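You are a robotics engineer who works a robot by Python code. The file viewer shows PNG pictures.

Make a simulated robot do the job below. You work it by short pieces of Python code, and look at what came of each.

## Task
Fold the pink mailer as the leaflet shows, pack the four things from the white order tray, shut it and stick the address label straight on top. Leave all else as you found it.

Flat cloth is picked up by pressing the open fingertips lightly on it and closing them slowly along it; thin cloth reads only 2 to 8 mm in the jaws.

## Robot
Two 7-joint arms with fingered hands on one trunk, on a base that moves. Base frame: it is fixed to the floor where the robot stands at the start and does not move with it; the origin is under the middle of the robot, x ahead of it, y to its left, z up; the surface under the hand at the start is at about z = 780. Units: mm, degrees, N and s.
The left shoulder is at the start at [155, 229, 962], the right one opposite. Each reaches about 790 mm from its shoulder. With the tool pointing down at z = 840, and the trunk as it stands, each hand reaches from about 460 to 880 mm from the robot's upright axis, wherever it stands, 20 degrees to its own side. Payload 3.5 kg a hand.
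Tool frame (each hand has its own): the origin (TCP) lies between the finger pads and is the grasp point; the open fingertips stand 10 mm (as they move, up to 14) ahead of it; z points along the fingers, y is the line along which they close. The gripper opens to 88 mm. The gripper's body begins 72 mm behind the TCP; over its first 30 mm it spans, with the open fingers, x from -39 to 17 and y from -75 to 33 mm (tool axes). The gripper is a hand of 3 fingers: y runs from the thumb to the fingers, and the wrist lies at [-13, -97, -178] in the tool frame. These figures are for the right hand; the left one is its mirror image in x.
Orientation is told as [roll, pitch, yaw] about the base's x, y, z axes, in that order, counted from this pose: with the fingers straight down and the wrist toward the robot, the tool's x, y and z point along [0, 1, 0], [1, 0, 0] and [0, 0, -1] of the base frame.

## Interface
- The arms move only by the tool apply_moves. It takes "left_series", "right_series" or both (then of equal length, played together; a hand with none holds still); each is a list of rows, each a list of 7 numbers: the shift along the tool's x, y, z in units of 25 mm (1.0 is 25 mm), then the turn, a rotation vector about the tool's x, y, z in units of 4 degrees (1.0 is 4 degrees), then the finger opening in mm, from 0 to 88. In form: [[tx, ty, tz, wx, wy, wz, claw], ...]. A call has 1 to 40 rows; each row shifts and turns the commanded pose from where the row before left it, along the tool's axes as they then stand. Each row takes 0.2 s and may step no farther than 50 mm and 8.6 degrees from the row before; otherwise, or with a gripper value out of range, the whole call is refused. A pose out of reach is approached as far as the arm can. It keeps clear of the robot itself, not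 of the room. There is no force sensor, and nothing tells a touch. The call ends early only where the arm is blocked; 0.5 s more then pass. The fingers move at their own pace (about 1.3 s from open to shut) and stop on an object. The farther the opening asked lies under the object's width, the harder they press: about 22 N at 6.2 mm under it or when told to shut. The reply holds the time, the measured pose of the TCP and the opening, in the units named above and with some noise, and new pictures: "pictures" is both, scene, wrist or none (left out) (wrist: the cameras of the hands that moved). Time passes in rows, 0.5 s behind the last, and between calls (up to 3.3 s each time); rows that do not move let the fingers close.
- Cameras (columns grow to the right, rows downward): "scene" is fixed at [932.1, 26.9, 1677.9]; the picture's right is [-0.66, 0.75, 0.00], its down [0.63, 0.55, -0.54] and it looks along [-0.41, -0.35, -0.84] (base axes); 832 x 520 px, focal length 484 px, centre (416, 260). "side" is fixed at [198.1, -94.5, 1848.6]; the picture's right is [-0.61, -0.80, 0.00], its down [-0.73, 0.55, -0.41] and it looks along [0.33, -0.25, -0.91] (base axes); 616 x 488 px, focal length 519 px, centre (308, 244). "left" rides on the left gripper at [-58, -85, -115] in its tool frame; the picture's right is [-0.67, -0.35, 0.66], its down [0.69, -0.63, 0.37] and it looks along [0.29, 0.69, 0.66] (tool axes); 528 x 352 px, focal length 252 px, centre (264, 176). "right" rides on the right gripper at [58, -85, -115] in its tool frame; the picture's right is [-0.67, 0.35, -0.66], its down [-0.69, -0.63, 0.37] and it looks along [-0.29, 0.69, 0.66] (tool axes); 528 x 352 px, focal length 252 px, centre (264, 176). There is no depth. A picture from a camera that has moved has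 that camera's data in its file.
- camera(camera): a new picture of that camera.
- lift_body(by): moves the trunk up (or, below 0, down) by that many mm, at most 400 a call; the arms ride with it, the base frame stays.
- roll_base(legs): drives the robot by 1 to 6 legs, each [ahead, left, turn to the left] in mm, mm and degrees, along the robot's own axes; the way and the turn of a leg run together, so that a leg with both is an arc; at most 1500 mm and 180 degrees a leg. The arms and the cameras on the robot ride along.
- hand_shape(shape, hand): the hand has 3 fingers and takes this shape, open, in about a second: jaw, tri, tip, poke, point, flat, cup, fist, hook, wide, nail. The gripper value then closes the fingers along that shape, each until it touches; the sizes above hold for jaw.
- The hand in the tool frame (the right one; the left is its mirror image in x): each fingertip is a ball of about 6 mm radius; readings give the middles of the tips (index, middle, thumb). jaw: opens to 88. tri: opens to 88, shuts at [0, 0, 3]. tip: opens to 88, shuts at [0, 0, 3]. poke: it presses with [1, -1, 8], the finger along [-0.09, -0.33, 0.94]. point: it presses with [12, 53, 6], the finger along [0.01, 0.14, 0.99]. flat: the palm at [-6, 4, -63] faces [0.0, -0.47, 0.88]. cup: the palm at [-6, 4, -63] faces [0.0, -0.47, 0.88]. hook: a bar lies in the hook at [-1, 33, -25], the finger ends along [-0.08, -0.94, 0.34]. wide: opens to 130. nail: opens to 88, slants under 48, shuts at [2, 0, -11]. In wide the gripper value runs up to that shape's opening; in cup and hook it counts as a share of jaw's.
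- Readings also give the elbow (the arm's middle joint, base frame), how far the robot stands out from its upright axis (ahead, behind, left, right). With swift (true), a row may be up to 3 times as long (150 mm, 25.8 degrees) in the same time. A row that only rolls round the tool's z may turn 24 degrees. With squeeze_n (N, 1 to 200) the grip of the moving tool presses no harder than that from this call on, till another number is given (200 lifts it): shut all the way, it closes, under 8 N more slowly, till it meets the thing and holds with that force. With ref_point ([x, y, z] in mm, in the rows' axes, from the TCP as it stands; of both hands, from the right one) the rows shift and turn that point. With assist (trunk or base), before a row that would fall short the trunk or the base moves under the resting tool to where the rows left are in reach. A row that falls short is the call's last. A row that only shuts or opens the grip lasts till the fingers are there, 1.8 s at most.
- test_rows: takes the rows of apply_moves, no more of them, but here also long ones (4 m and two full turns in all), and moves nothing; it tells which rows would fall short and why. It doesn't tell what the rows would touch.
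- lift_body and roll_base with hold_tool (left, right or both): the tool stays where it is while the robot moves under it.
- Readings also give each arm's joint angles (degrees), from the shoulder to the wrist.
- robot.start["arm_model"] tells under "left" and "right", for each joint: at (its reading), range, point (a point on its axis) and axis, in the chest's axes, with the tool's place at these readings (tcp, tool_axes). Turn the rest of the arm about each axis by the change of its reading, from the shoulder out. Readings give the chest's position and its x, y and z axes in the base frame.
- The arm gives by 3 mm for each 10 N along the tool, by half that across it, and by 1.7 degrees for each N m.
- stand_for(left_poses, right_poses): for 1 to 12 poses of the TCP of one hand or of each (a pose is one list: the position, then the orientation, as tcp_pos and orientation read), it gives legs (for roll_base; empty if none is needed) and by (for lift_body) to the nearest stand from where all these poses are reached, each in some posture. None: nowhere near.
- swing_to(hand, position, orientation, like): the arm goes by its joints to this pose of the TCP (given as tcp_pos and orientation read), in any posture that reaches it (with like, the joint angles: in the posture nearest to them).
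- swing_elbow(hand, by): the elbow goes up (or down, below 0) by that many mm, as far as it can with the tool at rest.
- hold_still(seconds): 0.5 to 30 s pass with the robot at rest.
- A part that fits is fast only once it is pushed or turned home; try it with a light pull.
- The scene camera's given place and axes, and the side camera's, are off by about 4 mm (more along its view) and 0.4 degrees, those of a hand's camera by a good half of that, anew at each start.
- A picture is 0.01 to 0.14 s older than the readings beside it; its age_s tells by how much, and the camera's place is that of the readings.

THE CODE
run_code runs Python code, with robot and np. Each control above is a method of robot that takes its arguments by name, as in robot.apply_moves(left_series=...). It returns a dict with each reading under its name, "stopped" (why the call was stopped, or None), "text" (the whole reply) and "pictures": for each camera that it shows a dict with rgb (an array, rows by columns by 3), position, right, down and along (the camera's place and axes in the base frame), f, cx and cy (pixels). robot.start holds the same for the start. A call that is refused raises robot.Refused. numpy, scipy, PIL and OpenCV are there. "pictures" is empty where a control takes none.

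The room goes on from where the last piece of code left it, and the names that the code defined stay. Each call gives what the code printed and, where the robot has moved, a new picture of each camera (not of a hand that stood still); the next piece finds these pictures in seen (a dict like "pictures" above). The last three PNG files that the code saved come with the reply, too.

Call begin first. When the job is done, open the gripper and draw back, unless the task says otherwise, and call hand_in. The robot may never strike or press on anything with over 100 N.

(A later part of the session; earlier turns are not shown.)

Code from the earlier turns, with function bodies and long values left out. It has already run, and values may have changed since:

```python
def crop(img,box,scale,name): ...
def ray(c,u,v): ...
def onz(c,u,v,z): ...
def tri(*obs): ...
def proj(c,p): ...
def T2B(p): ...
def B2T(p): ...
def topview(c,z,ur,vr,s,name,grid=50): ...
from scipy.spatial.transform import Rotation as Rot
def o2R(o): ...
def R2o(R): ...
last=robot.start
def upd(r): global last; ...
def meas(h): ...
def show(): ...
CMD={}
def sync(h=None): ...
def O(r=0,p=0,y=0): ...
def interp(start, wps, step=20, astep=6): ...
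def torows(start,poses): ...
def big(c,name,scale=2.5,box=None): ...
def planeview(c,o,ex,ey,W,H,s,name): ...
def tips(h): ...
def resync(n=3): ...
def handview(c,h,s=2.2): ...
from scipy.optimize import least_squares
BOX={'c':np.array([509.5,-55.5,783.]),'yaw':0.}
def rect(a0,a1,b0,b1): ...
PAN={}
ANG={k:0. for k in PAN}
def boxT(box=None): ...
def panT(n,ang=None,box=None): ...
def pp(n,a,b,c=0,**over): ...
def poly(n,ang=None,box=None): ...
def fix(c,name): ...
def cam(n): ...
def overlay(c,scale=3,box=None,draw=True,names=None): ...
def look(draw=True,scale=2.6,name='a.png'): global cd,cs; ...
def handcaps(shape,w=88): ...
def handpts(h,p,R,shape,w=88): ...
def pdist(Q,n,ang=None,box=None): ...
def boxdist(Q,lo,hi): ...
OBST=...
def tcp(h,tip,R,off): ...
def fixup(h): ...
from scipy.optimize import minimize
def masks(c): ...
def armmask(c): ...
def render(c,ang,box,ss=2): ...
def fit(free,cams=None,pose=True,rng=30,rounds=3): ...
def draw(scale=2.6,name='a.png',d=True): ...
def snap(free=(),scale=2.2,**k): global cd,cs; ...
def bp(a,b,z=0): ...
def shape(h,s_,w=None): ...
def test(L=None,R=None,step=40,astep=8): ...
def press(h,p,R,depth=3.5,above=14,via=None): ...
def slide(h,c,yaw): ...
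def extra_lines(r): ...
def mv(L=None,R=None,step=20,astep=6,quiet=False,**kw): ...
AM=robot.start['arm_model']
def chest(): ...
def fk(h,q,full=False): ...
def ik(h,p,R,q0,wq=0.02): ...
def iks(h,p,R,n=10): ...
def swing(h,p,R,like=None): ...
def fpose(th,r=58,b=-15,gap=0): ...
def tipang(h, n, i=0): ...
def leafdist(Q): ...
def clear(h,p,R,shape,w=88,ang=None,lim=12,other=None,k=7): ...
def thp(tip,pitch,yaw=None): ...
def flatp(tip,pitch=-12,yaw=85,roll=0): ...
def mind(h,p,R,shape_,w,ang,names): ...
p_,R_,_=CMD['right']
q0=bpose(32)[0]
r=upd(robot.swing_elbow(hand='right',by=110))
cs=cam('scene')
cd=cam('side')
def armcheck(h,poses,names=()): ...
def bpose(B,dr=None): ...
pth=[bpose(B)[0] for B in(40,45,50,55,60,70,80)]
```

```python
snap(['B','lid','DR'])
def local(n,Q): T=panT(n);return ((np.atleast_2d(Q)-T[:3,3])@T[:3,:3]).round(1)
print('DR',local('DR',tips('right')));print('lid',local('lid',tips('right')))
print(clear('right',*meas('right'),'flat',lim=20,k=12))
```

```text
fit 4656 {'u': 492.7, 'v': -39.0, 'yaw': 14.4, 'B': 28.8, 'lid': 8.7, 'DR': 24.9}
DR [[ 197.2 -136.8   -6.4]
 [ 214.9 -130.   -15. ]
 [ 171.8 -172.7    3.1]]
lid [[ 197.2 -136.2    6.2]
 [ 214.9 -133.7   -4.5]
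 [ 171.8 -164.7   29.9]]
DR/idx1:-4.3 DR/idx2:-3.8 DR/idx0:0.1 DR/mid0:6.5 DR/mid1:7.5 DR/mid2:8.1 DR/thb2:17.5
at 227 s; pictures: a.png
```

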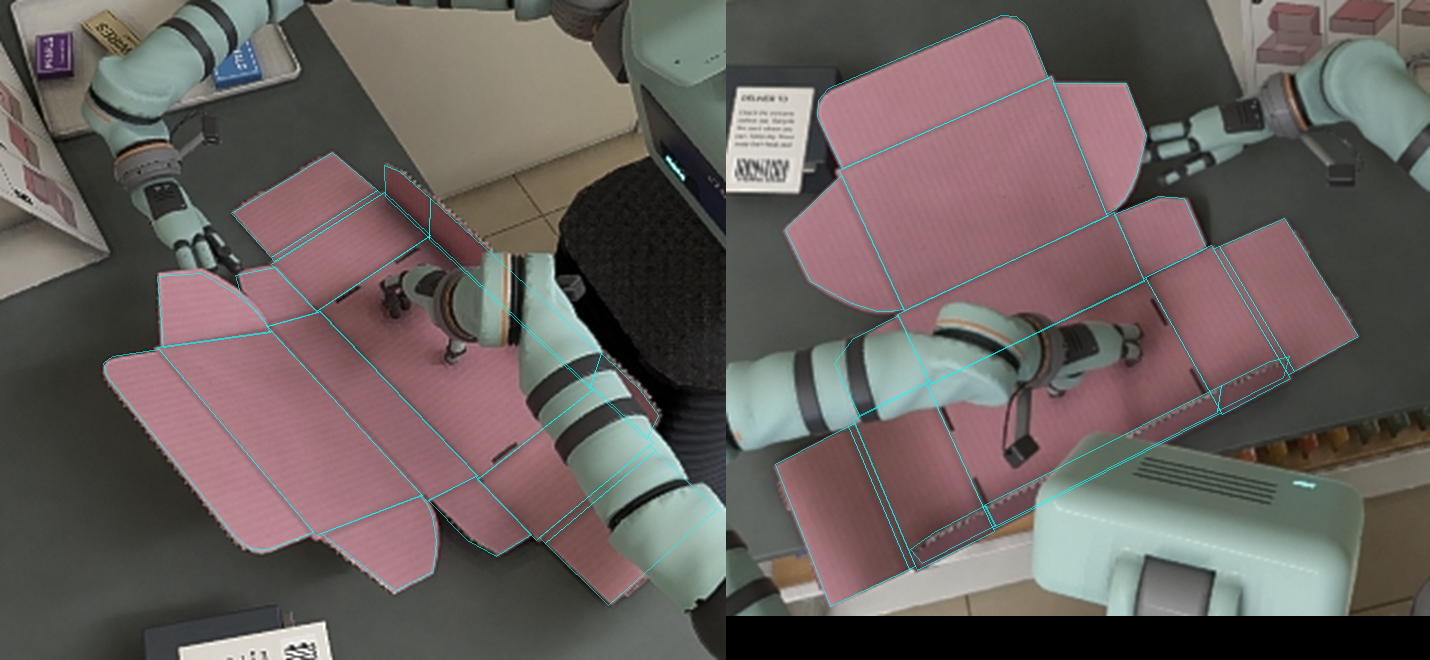

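```python
def about(n,pt,dth):
    par,hp,ax,_=PAN[n];T=panT(par);o=(T@np.array([hp[0],hp[1],-1.5,1]))[:3];Rm=Rot.from_rotvec(np.radians(dth)*(T[:3,:3]@np.array(ax,float))).as_matrix()
    return o+Rm@(pt-o),Rm
IT=np.array(last['right_fingertips'][0]);ti=tips('right')[0];Rc=CMD['right'][1]
pth=[]
for d in np.arange(5,61,5):
    t,_=about('B',ti,d);_,Rm=about('B',ti,0.55*d)
    R_=Rot.from_euler('z',0.15*d,degrees=True).as_matrix()@Rm@Rc
    pth.append((t-R_@IT,R_))
    if d%15==0: print(d,pth[-1][0].round(),R2o(R_).round(),clear('right',*pth[-1],'flat',ang={'B':ANG['B']+d},lim=25,k=8),'|L',round(mind('left',*meas('left'),'jaw',60,{'B':ANG['B']+d,'lid':18},['lid','B','DL','BeL','tuck'])))
armcheck('right',pth);test(R=pth)
```

```text
15 [ 689. -194.  821.] [ -9. -29.  93.] DR/idx1:-3.7 DR/idx2:-3.2 DR/idx0:-0.5 DR/mid0:8.8 DR/mid1:9.2 DR/mid2:9.7 DR/thb2:17.3 lid/mid2:20.9 |L 47
30 [ 673. -198.  838.] [-18. -31. 100.] DR/idx1:-2.9 DR/idx2:-2.4 DR/idx0:-0.1 DR/mid1:10.9 DR/mid2:11.4 DR/mid0:11.6 DR/thb2:16.9 lid/mid2:20.5 |L 46
45 [ 653. -201.  848.] [-28. -32. 107.] DR/idx1:-2.0 DR/idx2:-1.5 DR/idx0:1.4 DR/mid1:12.4 DR/mid2:12.7 DR/mid0:14.5 DR/thb2:16.3 lid/mid2:20.1 |L 19
60 [ 631. -205.  852.] [-37. -32. 114.] DR/idx2:-1.5 DR/idx1:-1.0 DR/idx0:3.3 DR/mid2:13.1 DR/mid1:13.8 DR/thb2:15.6 DR/mid0:17.3 lid/mid2:19.8 |L -38
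right keep worst (5, 'tray', 11) elbow z [908, 909, 909, 909, 908, 907, 904, 901, 896, 891, 885, 878]
right mid worst (-58, 'tray', 3) elbow z [866, 836, 822, 814, 808, 804, 800, 796, 792, 786, 781, 775]
12 rows: ['every row is in reach']
at 227 s; pictures: scene, side
```

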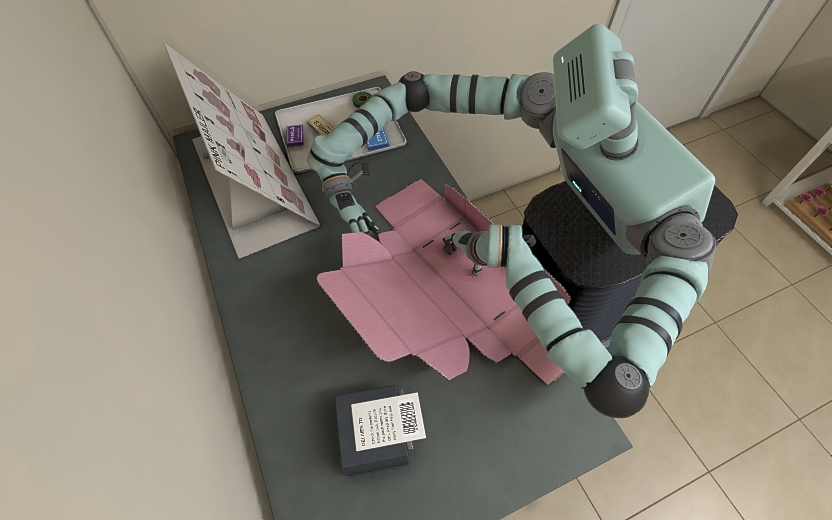

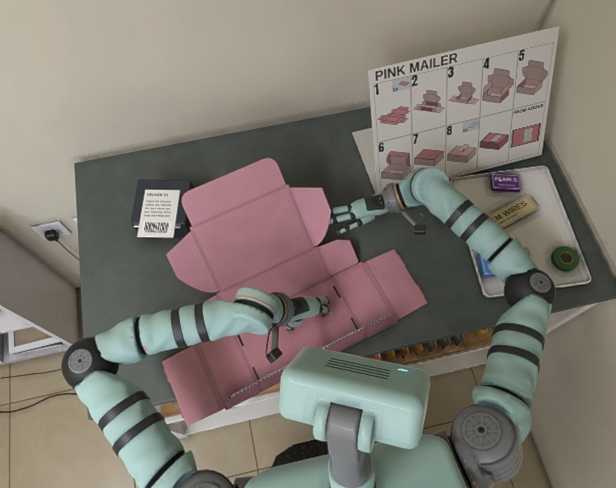

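```python
pth=[]
for d in np.arange(5,56,5):
    t,_=about('B',ti,d)
    R_=O(0,np.interp(d,[0,20,55],[-26,-21,-10]),np.interp(d,[0,20,55],[86,88,100]))
    pth.append((t-R_@IT,R_))
    if d%10==5: print(d,pth[-1][0].round(),R2o(R_).round(),clear('right',*pth[-1],'flat',ang={'B':ANG['B']+d},lim=25,k=6),'|L',round(mind('left',*meas('left'),'jaw',60,{'B':ANG['B']+d,'lid':15},['lid','B','DL','BeL','tuck'])), local('DR',about('B',pth[-1][0]+R_@np.array(last['right_fingertips'][2]),-d)[0]))
armcheck('right',pth);test(R=pth)
```

```text
5 [ 694. -195.  810.] [ -0. -25.  87.] DR/idx1:-4.5 DR/idx2:-4.0 DR/idx0:-1.5 DR/mid0:6.7 DR/mid1:7.7 DR/mid2:9.0 |L 47 [[ 174.9 -173.9    5.9]]
15 [ 681. -201.  827.] [  0. -22.  88.] DR/idx1:-4.2 DR/idx0:-3.7 DR/idx2:-3.7 DR/mid0:8.8 DR/mid1:9.8 DR/mid2:11.2 |L 47 [[ 181.6 -175.9    9.4]]
25 [ 666. -207.  843.] [ -0. -19.  90.] DR/idx1:-3.3 DR/idx0:-3.1 DR/idx2:-2.8 DR/mid0:11.7 DR/mid1:12.6 DR/mid2:13.1 |L 46 [[ 189.3 -177.6   10.8]]
35 [ 652. -213.  855.] [ -0. -16.  93.] DR/idx1:-2.0 DR/idx2:-1.5 DR/idx0:0.0 DR/thb2:11.2 DR/mid1:14.2 DR/mid2:14.5 |L 46 [[ 197.7 -178.7    9.9]]
45 [ 637. -220.  864.] [  0. -13.  97.] DR/idx2:-1.5 DR/idx1:-0.3 DR/idx0:3.9 DR/thb2:6.2 DR/thb1:13.0 DR/mid2:14.0 |L 26 [[ 205.5 -178.8    7.3]]
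55 [ 621. -226.  870.] [  0. -10. 100.] DR/idx2:-1.5 DR/thb2:0.2 DR/idx1:1.4 DR/idx0:8.3 DR/thb1:10.9 DR/mid2:12.7 |L -11 [[ 212.5 -178.     3.2]]
right keep worst (33, 'tray', 0) elbow z [920, 928, 936, 943, 950, 955, 958, 960, 962, 963, 963]
right mid worst (-37, 'tray', 2) elbow z [876, 855, 849, 850, 857, 865, 873, 881, 888, 896, 902]
11 rows: ['every row is in reach']
at 227 s; pictures: scene, side
```

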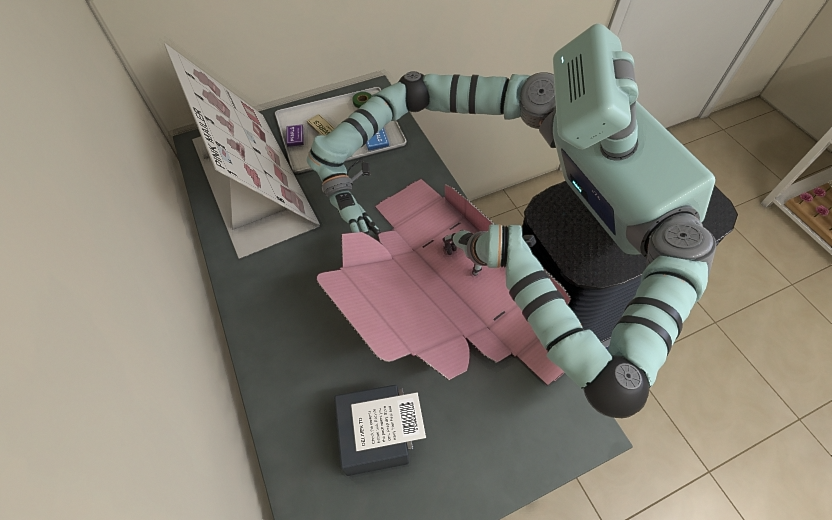

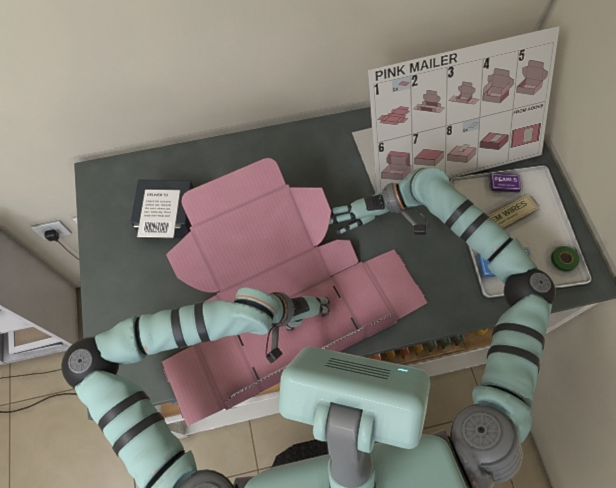

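```python
B0=ANG['B']
for i in range(9):
    mv(R=[pth[i]],step=8,quiet=True);e=B2T(last['right_elbow']);print(i,e.round(),last['right_joint angles'][4],tips('left')[:,2].round(1))
    if e[2]<885: upd(robot.swing_elbow(hand='right',by=40))
ANG['B']=B0+45;snap(['B','lid','DR'])
```

```text
0 [ 435. -483.  918.] 159.4 [792.6 791.4 792.4]
1 [ 432. -488.  916.] 156.6 [791.4 790.7 791.5]
2 [ 431. -489.  914.] 154.1 [791.3 790.6 790.2]
3 [ 426. -492.  912.] 152.3 [793.4 793.  791. ]
4 [ 430. -494.  923.] 153.0 [793.1 792.4 792.5]
5 [ 424. -496.  925.] 154.4 [793.2 792.5 791.6]
6 [ 428. -496.  934.] 155.7 [791.8 790.6 791. ]
7 [ 425. -494.  939.] 156.6 [792.  791.9 791.4]
8 [ 420. -501.  943.] 157.6 [791.8 791.2 790.1]
fit 4683 {'u': 487.2, 'v': -36.0, 'yaw': 13.1, 'B': 74.4, 'lid': -0.0, 'DR': 35.5}
at 235 s; pictures: scene, right, side, a.png
```

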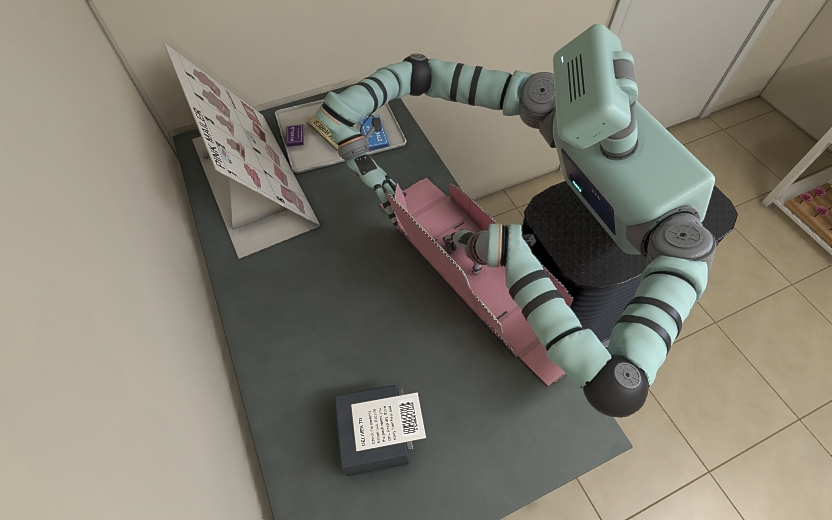

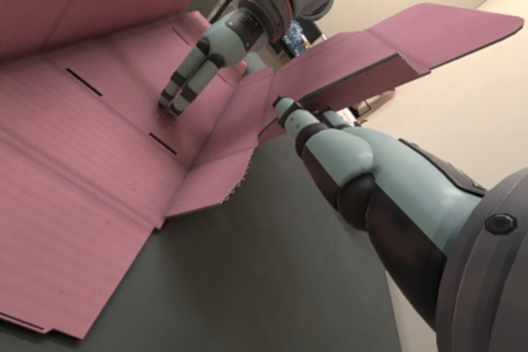

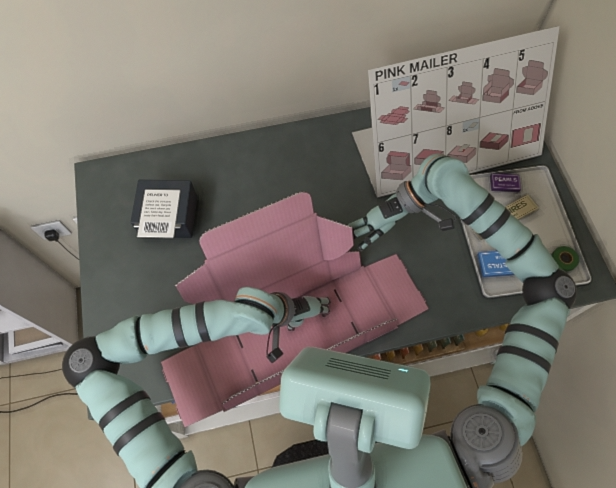

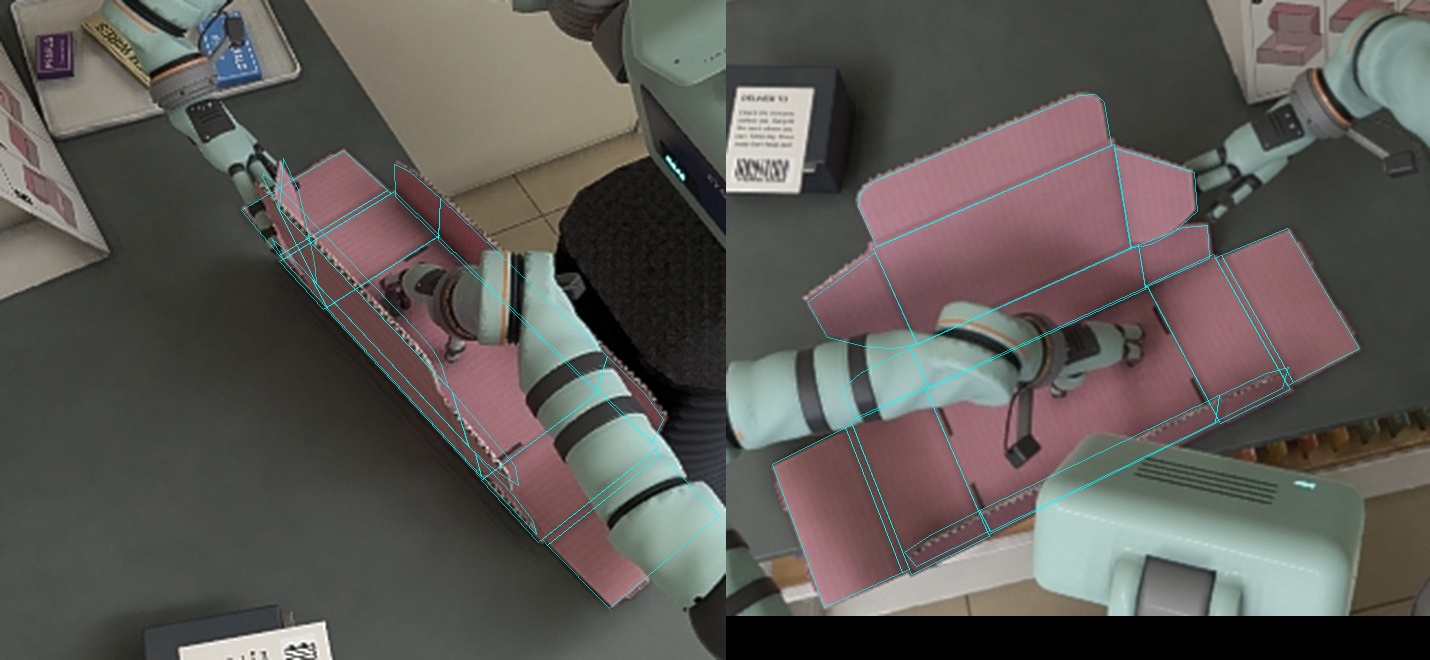

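```python
upd(robot.hold_still(seconds=15))
mv(R=[pth[i] for i in(7,6,5,4,3,2)],step=8);print(B2T(last['right_elbow']).round())
ANG['B']=50;ANG['DR']=15;snap(['B','lid','DR','tuck']);print(clear('right',*meas('right'),'flat',lim=30,k=5))
```

```text
right at [ 682.1 -201.   827.2] [  0.2 -22.5  87.7] err [ 1.3 -0.3 -0.2] w 0.3 q [86, 62, -43, 80, 151, -81, -36]
[ 432. -485.  902.]
fit 5068 {'u': 464.2, 'v': -24.0, 'yaw': 8.1, 'B': 48.8, 'lid': -8.8, 'DR': 11.2, 'tuck': -12.5}
DR/thb2:-3.3 DR/idx0:4.2 DR/idx1:5.4 DR/thb1:8.9 DR/idx2:9.4
at 253 s; pictures: scene, right, side, a.png
```

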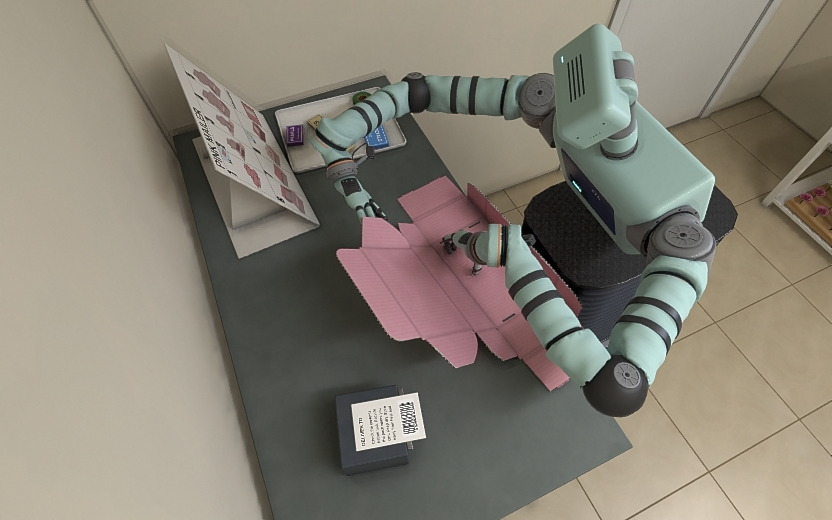

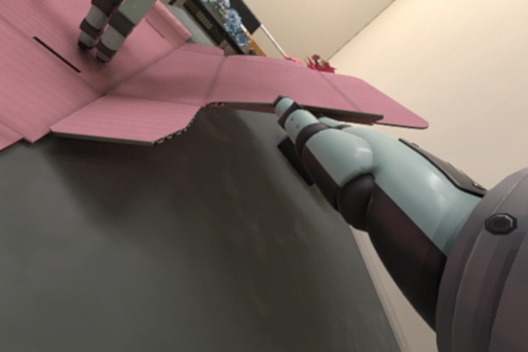

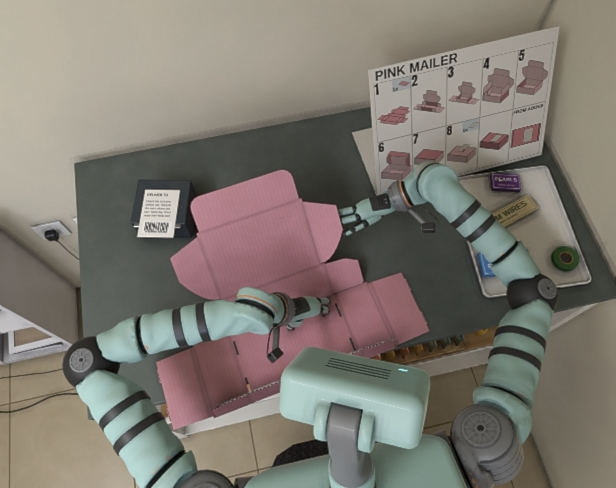

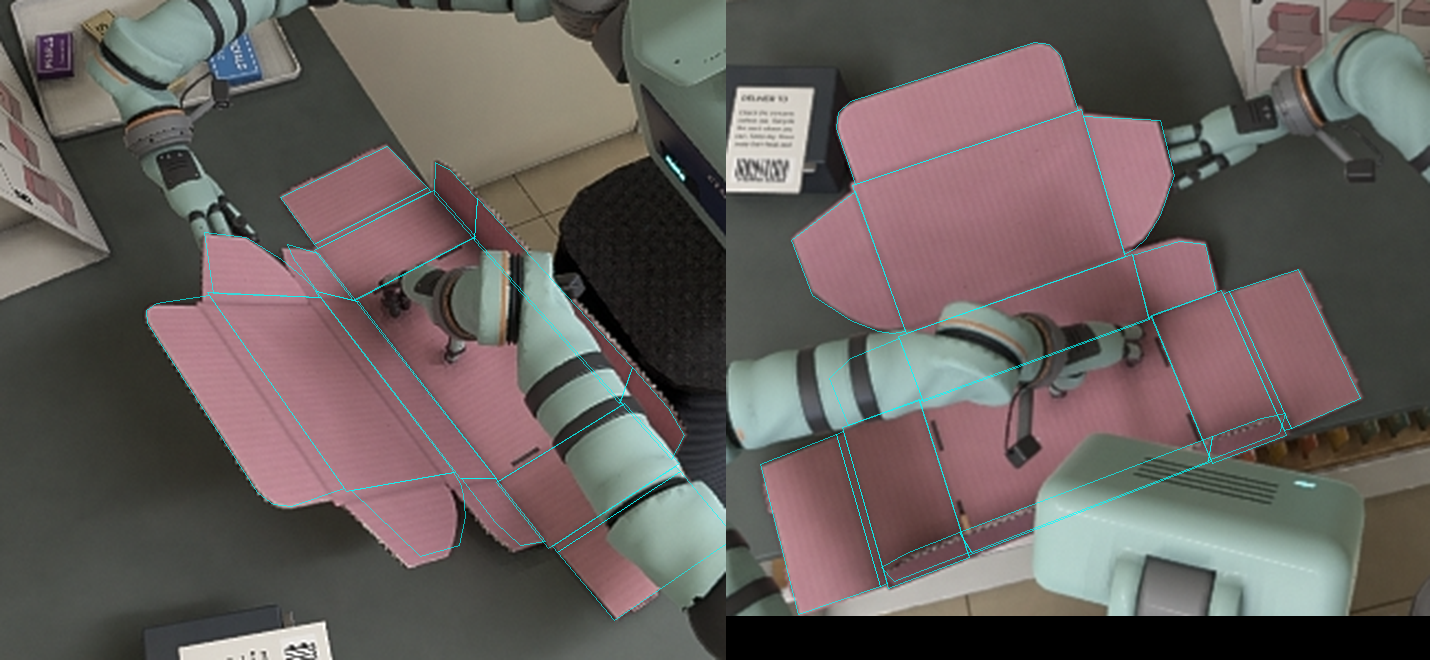

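```python
def fit(free,cams=None,pose=True,rng=24,rounds=4):
    cams=cams or [cs,cd];D=[]
    for c in cams:
        pk,w=masks(c);w=w*np.maximum(1-armmask(c),pk>0.8);D.append((c,pk,w))
    keys=(['u','v','yaw'] if pose else [])+list(free)
    def un(x):
        d=dict(zip(keys,x));ang=dict(ANG);ang.update({k:d[k] for k in free})
        for s_ in'LR':
            if 'I'+s_ in free and 'P'+s_ not in free: ang['P'+s_]=d['I'+s_]
        box={'c':np.array([d['u'],d['v'],BOX['c'][2]]),'yaw':d['yaw']} if pose else BOX
        return ang,box
    def cost(x):
        ang,box=un(x);return sum(float((w*(render(c,ang,box)-pk)**2).sum()) for c,pk,w in D)
    x=np.array(([BOX['c'][0],BOX['c'][1],BOX['yaw']] if pose else [])+[ANG[k] for k in free],float)
    dirs=list(np.diag(([0.4,0.4,0.13] if pose else [])+[0.5 if k in('B','lid','SL','SR') else 1 for k in free]))
    for a,b,f_ in[('B','lid',-1.4),('lid','tuck',-3),('SL','IL',-1),('SR','IR',-1),('B','u',2.),('B','u',1.)]:
        if a in keys and b in keys:
            d=np.zeros(len(x));d[keys.index(a)]=0.6;d[keys.index(b)]=0.6*f_;dirs.append(d)
    best=cost(x)
    for st in [rng/3,rng/6,rng/12,1.0,0.5]:
        for it in range(rounds):
            ch=False
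            for d in dirs:
                x0=x.copy()
                for m_ in((-3,-2,-1,1,2,3) if st>rng/4 and it==0 else(-1,1)):
                    y=x0+m_*st*d;cc=cost(y)
                    if cc<best-1e-6: best=cc;x=y;ch=True
            if not ch:break
    ang,box=un(x);ANG.update(ang);BOX.update(box)
    print('fit',round(best),{k:round(float(v),1) for k,v in zip(keys,x)})
ANG.update(B=36,lid=0,tuck=0,DR=15);snap(['B','lid','DR','tuck','F']);print(clear('right',*meas('right'),'flat',lim=30,k=5),tips('left').round(1),last['left_fingertips'])
```

```text
fit 4607 {'u': 464.2, 'v': -25.6, 'yaw': 8.1, 'B': 41.5, 'lid': -3.4, 'DR': 24.5, 'tuck': 3.9, 'F': 94.7}
DR/thb2:0.4 DR/idx1:5.8 DR/idx0:6.2 DR/idx2:6.3 DR/thb1:12.7 [[517.1 -98.2 790.4]
 [530.9 -95.2 789.8]
 [503.2 -26.5 790.3]] [[-4.7, 35.7, 2.2], [9.4, 36.2, 2.8], [-0.2, -37.2, 1.7]]
at 253 s; pictures: a.png
```

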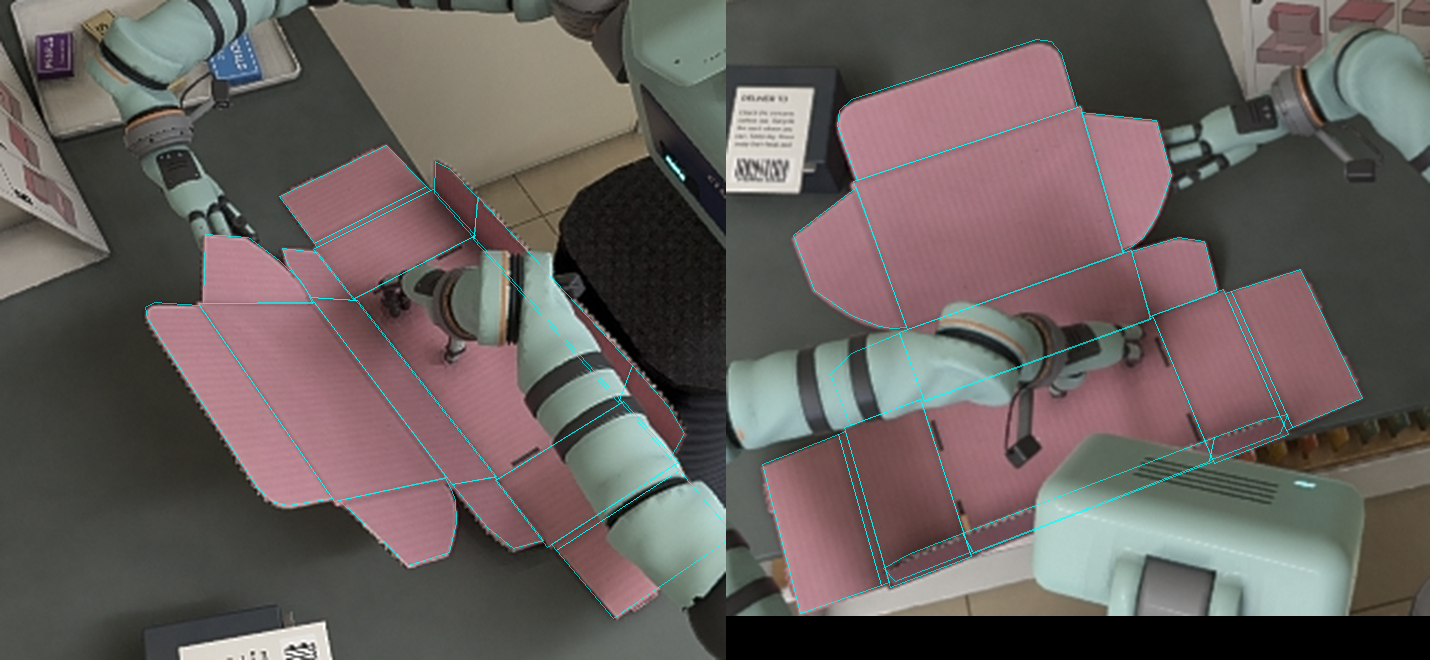

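```python
p_,R_,_=CMD['right']
mv(R=[(p_+[15,-35,0],R_),(p_+[-10,-90,50],O(0,-10,80)),([560,-330,930],O(0,0,60))],step=20);fixup('right');print(B2T(last['right_elbow']).round())
sv=(dict(BOX),dict(ANG))
BOX={'c':np.array([520,-60,783.]),'yaw':0.}
res_=[];rs=np.random.RandomState(1)
A_={'B':126,'lid':6,'tuck':0,'DR':24,'F':95}
for i in range(2500):
    a,b,ro,pi,ya=rs.uniform([-55,-20,-25,-45,-100],[50,100,25,5,0])
    R_=O(ro,pi,ya);p_=bp(a,b,6.3)-R_@np.array([0,0,3.])
    d=mind('left',p_,R_,'jaw',0,A_,['lid','B','DL','BeL','tuck','F','FeL'])
    if d>8:
        N,Q,Rr=handpts('left',p_,R_,'jaw',0);m=np.isin(N,['flange','cam','wrist','thb0','palm']);zl=(Q[m,2]-Rr[m]).min()-783
        if zl>12: res_.append((round(b),round(a),round(ro),round(pi),round(ya),round(d),round(zl)))
res_.sort();print(len(res_));print(res_[:25]);print(sorted(res_,key=lambda x:-x[3])[:10])
BOX,ANG=sv
```

```text
right at [ 560.6 -332.4  928.1] [ 0.  -0.3 60.2] err [ 0.6 -2.4 -1.9] w 0.3 q [86, 100, -35, 110, 148, -86, 5]
[ 292. -574. 1013.]
0
[]
[]
at 256 s; pictures: scene, right, side
```

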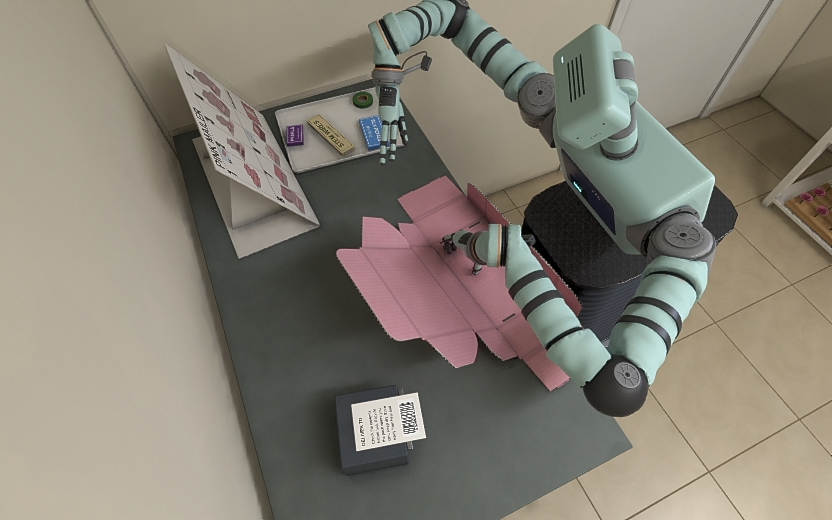

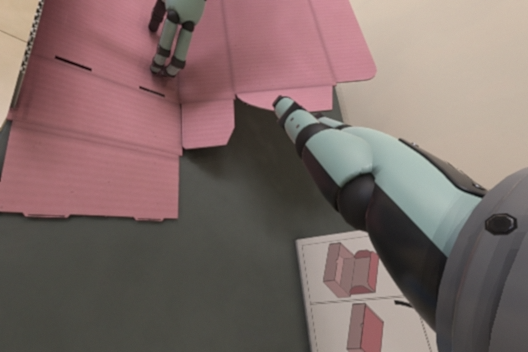

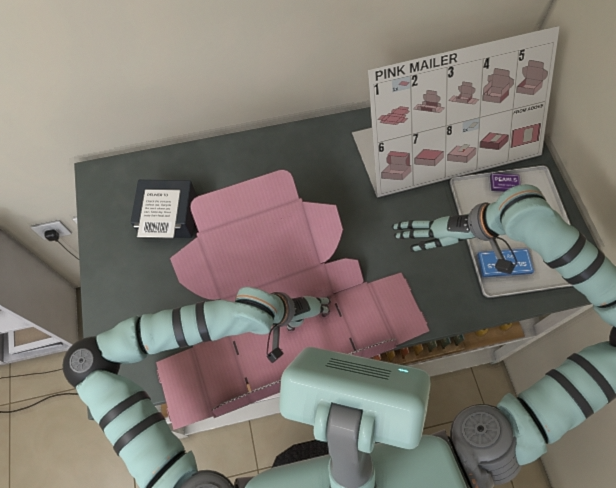

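```python
sv=(dict(BOX),dict(ANG))
BOX={'c':np.array([520,-60,783.]),'yaw':0.}
A_={'B':124,'lid':6,'tuck':0,'DR':24,'F':95}
def holdscore(x,b,sh,off):
    a,ro,pi,ya=x;R_=O(ro,pi,ya);p_=bp(a,b,6.3)-R_@off
    d=mind('left',p_,R_,sh,0,A_,['lid','B','DL','BeL','tuck','F','FeL'])
    N,Q,Rr=handpts('left',p_,R_,sh,0);m=np.isin(N,['flange','cam','wrist','thb0','palm']+(['mid1','mid2','thb1','thb2'] if sh!='jaw' else []));zl=(Q[m,2]-Rr[m]).min()-783
    return min(d,zl)
for sh,off in(('jaw',np.array([0,0,3.])),('poke',np.array([-1.8,0.8,3.1])),('point',np.array([-12.2,54,-1]))):
    for b in(0,50,100,135,170):
        best=None
        for x0 in([-25,0,-30,-90],[0,10,-25,-60],[20,0,-20,-10]):
            o=minimize(lambda x:-holdscore(x,b,sh,off),x0,method='Nelder-Mead',options=dict(maxfev=160,initial_simplex=np.array([x0]+[np.array(x0)+12*e for e in np.eye(4)])))
            if best is None or o.fun<best.fun: best=o
        print(sh,b,best.x.round(),round(-best.fun,1))
BOX,ANG=sv
```

```text
jaw 0 [-18.  -2.  -9.  21.] 6.8
jaw 50 [-46. -44. -20. -52.] 10.4
jaw 100 [-31.   1. -32. -93.] 15.9
jaw 135 [  -0.   29.  -19. -102.] 17.1
jaw 170 [ -6. -50.   8.   9.] 27.8
poke 0 [-14.  -6.  -8.  37.] 6.4
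poke 50 [-33. -28. -29. -59.] 6.7
poke 100 [-33.  -6. -28. -81.] 12.6
poke 135 [-29.   9. -21. -97.] 14.6
poke 170 [-31. -27. -12. -50.] 20.1
point 0 [ 28.   3.  -6. -18.] 3.2
point 50 [-32.  17. -20. -94.] 8.9
point 100 [-29.   4. -10. -85.] 15.8
point 135 [ -7.  -5.  -3. -60.] 19.9
point 170 [-13. -20.  23. -38.] 28.2
at 256 s; pictures: none, as the robot has not moved
```

```python
mv(L=[(CMD['left'][0]+[-5,0,25],),([480,10,900],O(0,0,-60))],step=10);fixup('left')
upd(robot.roll_base(legs=[[-115,0,0]],hold_tool='both'));sync()
snap(['B','lid','DR','F'])
pg=pp('F',-75-50,5,-1.5);Rg=O(0,4,BOX['yaw']);print(pg)
test(L=[(pg+[10,0,65],Rg,35),(pg,Rg),(pg+[55,-35,5],O(0,4,0))])
```

```text
left at [479.9  11.  906.3] [ -0.1  -0.5 -60.4] err [-0.1  1.   6.3] w 59.1 q [120, 79, -62, 135, 122, -73, 50]
fit 4736 {'u': 464.2, 'v': -25.6, 'yaw': 8.1, 'B': 41.5, 'lid': -3.4, 'DR': 24.5, 'F': 94.7}
[393.3395088  -30.67649993 831.33186934]
13 rows: ['every row is in reach']
at 262 s; pictures: scene, left, side, a.png
```

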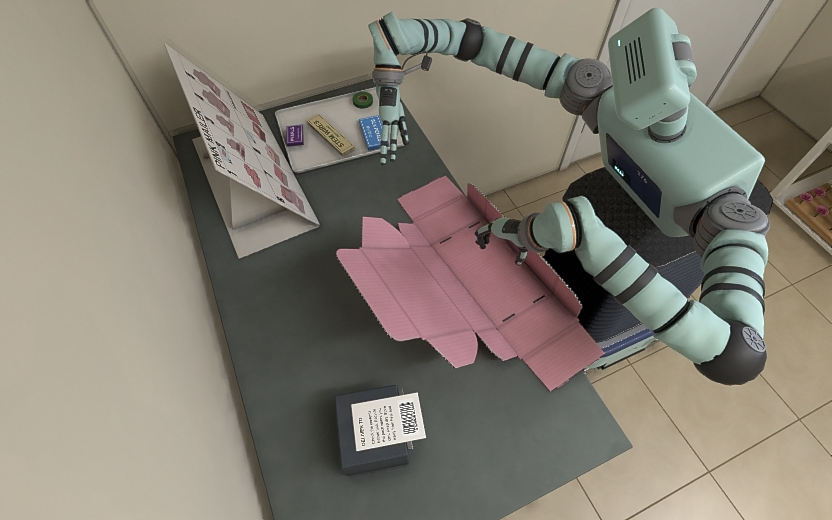

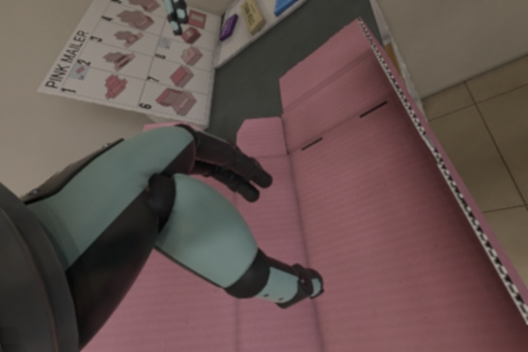

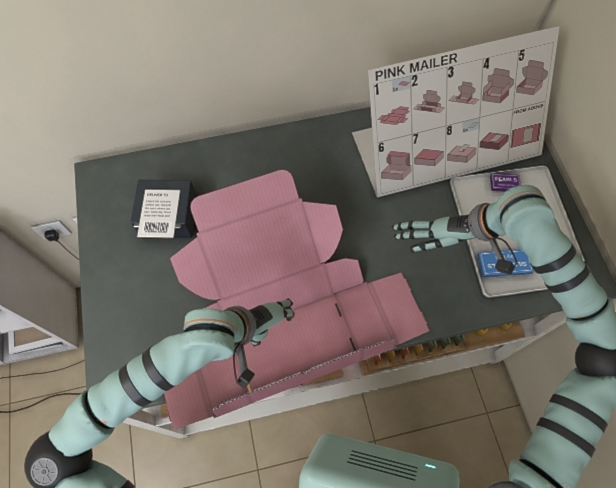

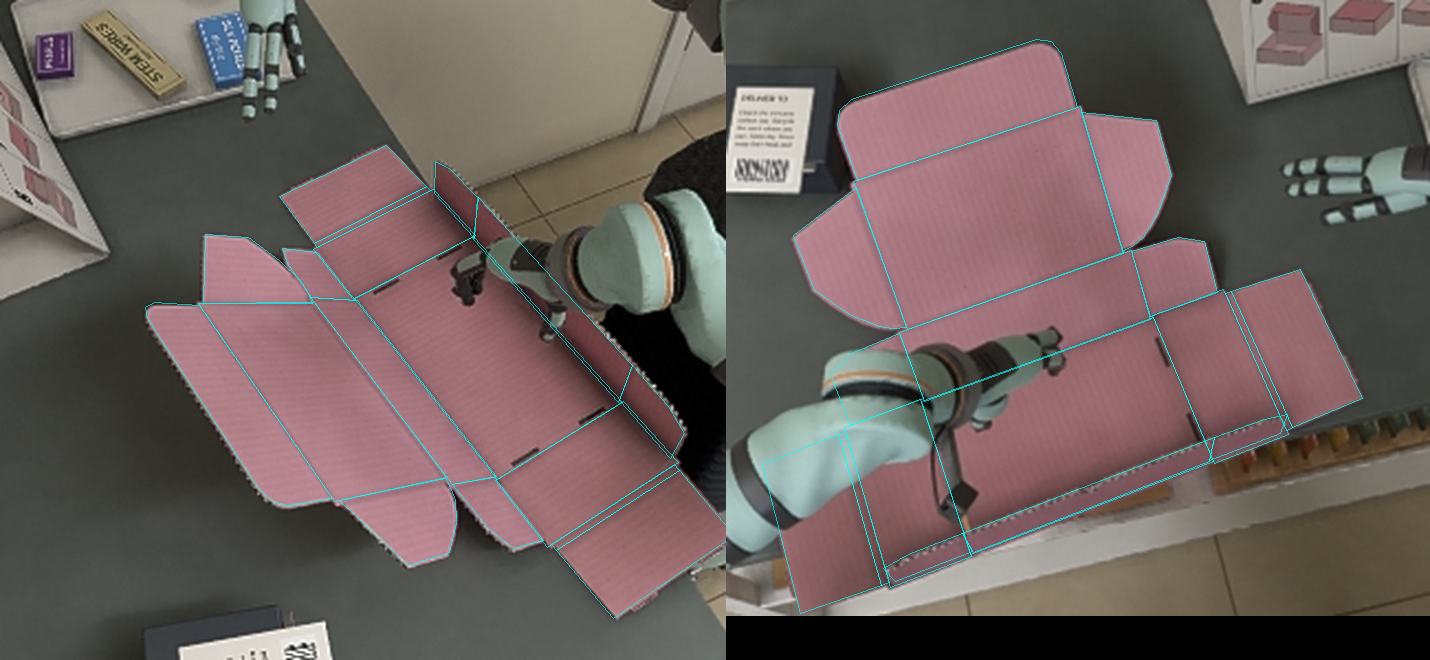

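```python
mv(L=[(pg+[12,0,65],Rg,35),(pg+[2,0,40],Rg)],step=25);fixup('left')
mv(L=[(pg,Rg)],step=10)
mv(L=[(None,None,0)],squeeze_n=25)
mv(L=[(CMD['left'][0]+[0,0,2],)],step=3,quiet=True)
slide('left',(518,-45),-2)
snap(['B','lid','DR','F'])
```

```text
left at [396.5 -31.9 873.5] [-0.2  3.9  8. ] err [ 1.2 -1.3  2.2] w 33.5 q [148, 53, -93, 127, 119, -100, 143]
left at [391.9 -29.6 831.5] [-0.1  4.1  7.9] err [-1.4  1.   0.2] w 33.5 q [144, 51, -95, 130, 112, -98, 148]
left at [391.9 -29.5 831.5] [-0.1  4.1  7.9] err [-1.4  1.1  0.2] w 0.1 q [144, 51, -95, 130, 112, -98, 148]
left at [446.8 -35.1 830.4] [ 0.1  4.1 -1.8] err [-0.5  2.4 -2.9] w 0.0 q [136, 53, -91, 121, 105, -93, 127]
fit 4851 {'u': 513.2, 'v': -39.4, 'yaw': 1.9, 'B': 42.1, 'lid': -8.7, 'DR': 20.0, 'F': 94.7}
at 272 s; pictures: scene, left, side, a.png
```

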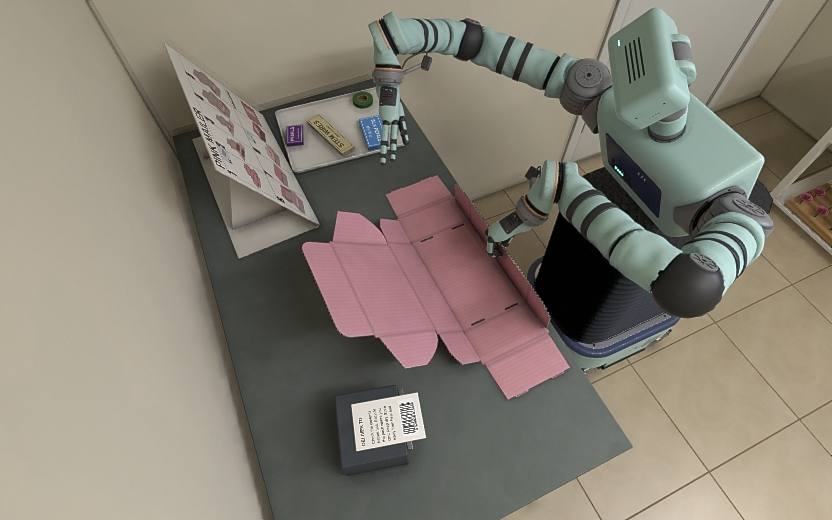

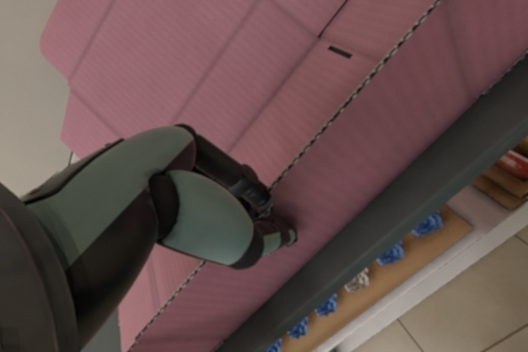

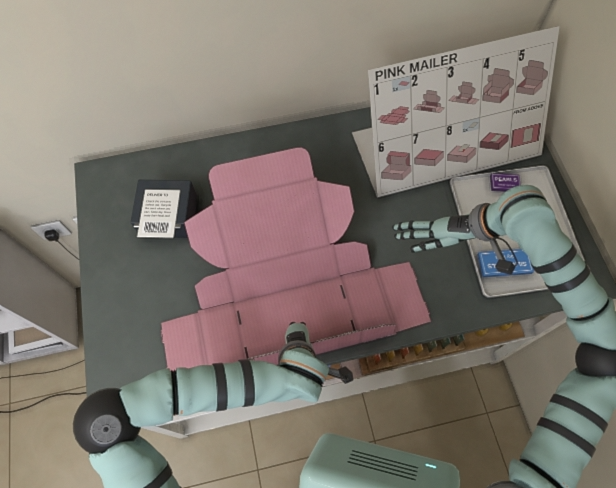

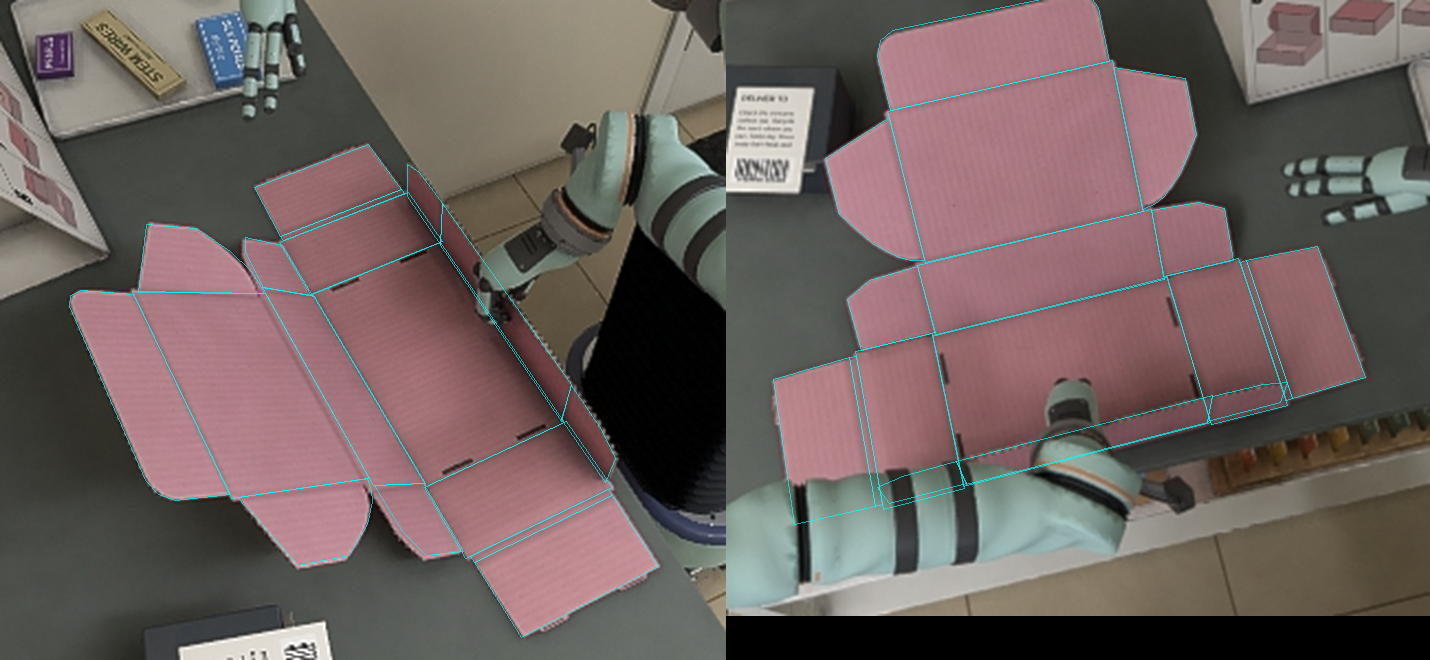

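```python
mv(L=[(None,None,30)],squeeze_n=200,quiet=True)
mv(L=[(CMD['left'][0]+[3,0,60],),([490,90,900],O(0,-10,-70),0)],step=25)
upd(robot.roll_base(legs=[[95,0,0]],hold_tool='both'));sync()
snap(['B','lid','DR','F'])
def bpose(B,gap=0.5):
    r=np.interp(B,[40,70,90],[135,122,112]);b=np.interp(B,[40,60,85],[-45,-30,-10])
    yaw=np.interp(B,[40,55,80,125],[86,94,106,104])+BOX['yaw'];pitch=np.interp(B,[40,55,80,120],[-24,-20,-12,-4])
    ang={'B':B,'lid':np.interp(B,[40,75],[-4,8])}
    for g in np.arange(90,5,-1.):
        q=flatp(pp('lid',75+r,b,-g,**ang),pitch,yaw)
        if mind('right',*q,'flat',88,ang,['lid','B','DR','BeR'])<gap: break
    return q[0],q[1],None,ang
RLh=O(0,-32,-92+BOX['yaw']);pLh=bp(-28,95,6.3)-RLh@np.array([0,0,3.])
Bs=[40,50,60,70,80,90,100,110,120,126];pth=[bpose(B) for B in Bs]
for B,q in zip(Bs,pth): print(B,q[0].round(),clear('right',q[0],q[1],'flat',ang=q[3],lim=22,k=8,other=('left',pLh,RLh,'jaw',0)))
e0=bpose(40,12);entry=[(e0[0]+[-15,-130,45],O(0,-15,80)),(e0[0]+[0,-70,8],e0[1]),e0[:2]]
for q in entry: print(clear('right',*q,'flat',lim=25))
armcheck('right',entry+[q[:2] for q in pth]);test(R=entry+[q[:2] for q in pth])
armcheck('left',[(pLh+[0,10,50],RLh),(pLh,RLh),(pLh,RLh)]);test(L=[(pLh+[0,10,50],RLh),(pLh,RLh)])
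```

```text
left at [487.9  93.1 898.1] [  0.  -10.1 -69.9] err [-2.1  3.1 -1.9] w 0.1 q [103, 86, -58, 110, 138, -65, -4]
fit 4766 {'u': 513.2, 'v': -39.4, 'yaw': 1.9, 'B': 42.1, 'lid': -8.2, 'DR': 21.5, 'F': 95.7}
40 [ 707. -152.  784.] lid/thb2:-0.4 lid/thb1:0.8 DR/thb1:1.4 DR/thb2:2.0 DR/idx0:3.4 lid/idx0:3.4 DR/thb0:3.9 DR/palm:4.1
50 [ 704. -148.  806.] lid/thb2:0.3 lid/thb1:2.9 DR/thb1:3.9 DR/thb2:5.9 DR/thb0:6.5 DR/palm:10.2 lid/thb0:10.7 DR/idx0:10.8
60 [ 694. -143.  829.] lid/thb2:0.0 lid/thb1:4.5 DR/thb1:7.5 DR/thb0:9.0 lid/thb0:9.8 DR/thb2:10.4 lid/palm:16.2 DR/palm:16.3
70 [ 678. -137.  851.] lid/thb2:-0.2 lid/thb1:6.2 DR/thb0:11.6 lid/thb0:11.7 DR/thb1:12.8 DR/thb2:16.4 lid/idx1:19.9 lid/idx2:20.4
80 [ 658. -131.  864.] lid/thb2:-0.1 lid/thb1:8.2 lid/idx2:15.7 lid/thb0:16.6 DR/thb0:16.9 lid/idx1:17.4 DR/thb1:19.9
90 [ 635. -129.  869.] lid/thb2:-0.5 lid/thb1:8.4 lid/idx2:13.4 lid/idx1:16.5 lid/thb0:18.1 DR/thb0:19.3
100 [ 610. -131.  874.] lid/thb2:-0.4 lid/thb1:9.0 lid/idx2:10.5 lid/idx1:15.2 lid/thb0:19.7 DR/thb0:21.2
110 [ 585. -133.  874.] lid/thb2:0.0 lid/idx2:7.2 lid/thb1:9.6 lid/idx1:13.3 lid/mid2:18.6 lid/thb0:21.3
120 [ 559. -134.  868.] lid/thb2:-0.5 lid/idx2:2.4 lid/thb1:9.3 lid/idx1:9.8 lid/mid2:11.4 lid/mid1:19.7 lid/idx0:21.4 lid/thb0:21.7
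126 [ 545. -135.  860.] lid/thb2:0.3 lid/idx2:0.8 lid/mid2:8.3 lid/idx1:8.9 lid/thb1:10.0 lid/mid1:17.3 lid/idx0:21.2
DR/idx1:20.6 DR/idx2:21.1
DR/thb2:23.4
lid/thb2:13.4 lid/thb1:14.5 DR/thb1:14.8 DR/thb2:15.3 DR/palm:15.9 lid/idx0:15.9 DR/idx0:16.0
right keep worst (-17, 'tray', 1) elbow z [898, 868, 859, 860, 883, 903, 919, 930, 928, 930, 930, 929, 923]
right mid worst (-21, 'tray', 1) elbow z [879, 842, 825, 822, 847, 869, 886, 900, 899, 904, 909, 912, 910]
19 rows: ['every row is in reach']
left keep worst (53, 'table', 2) elbow z [926, 897, 897]
left mid worst (7, 'table', 2) elbow z [855, 805, 796]
6 rows: ['every row is in reach']
at 280 s; pictures: scene, left, side, a.png
```

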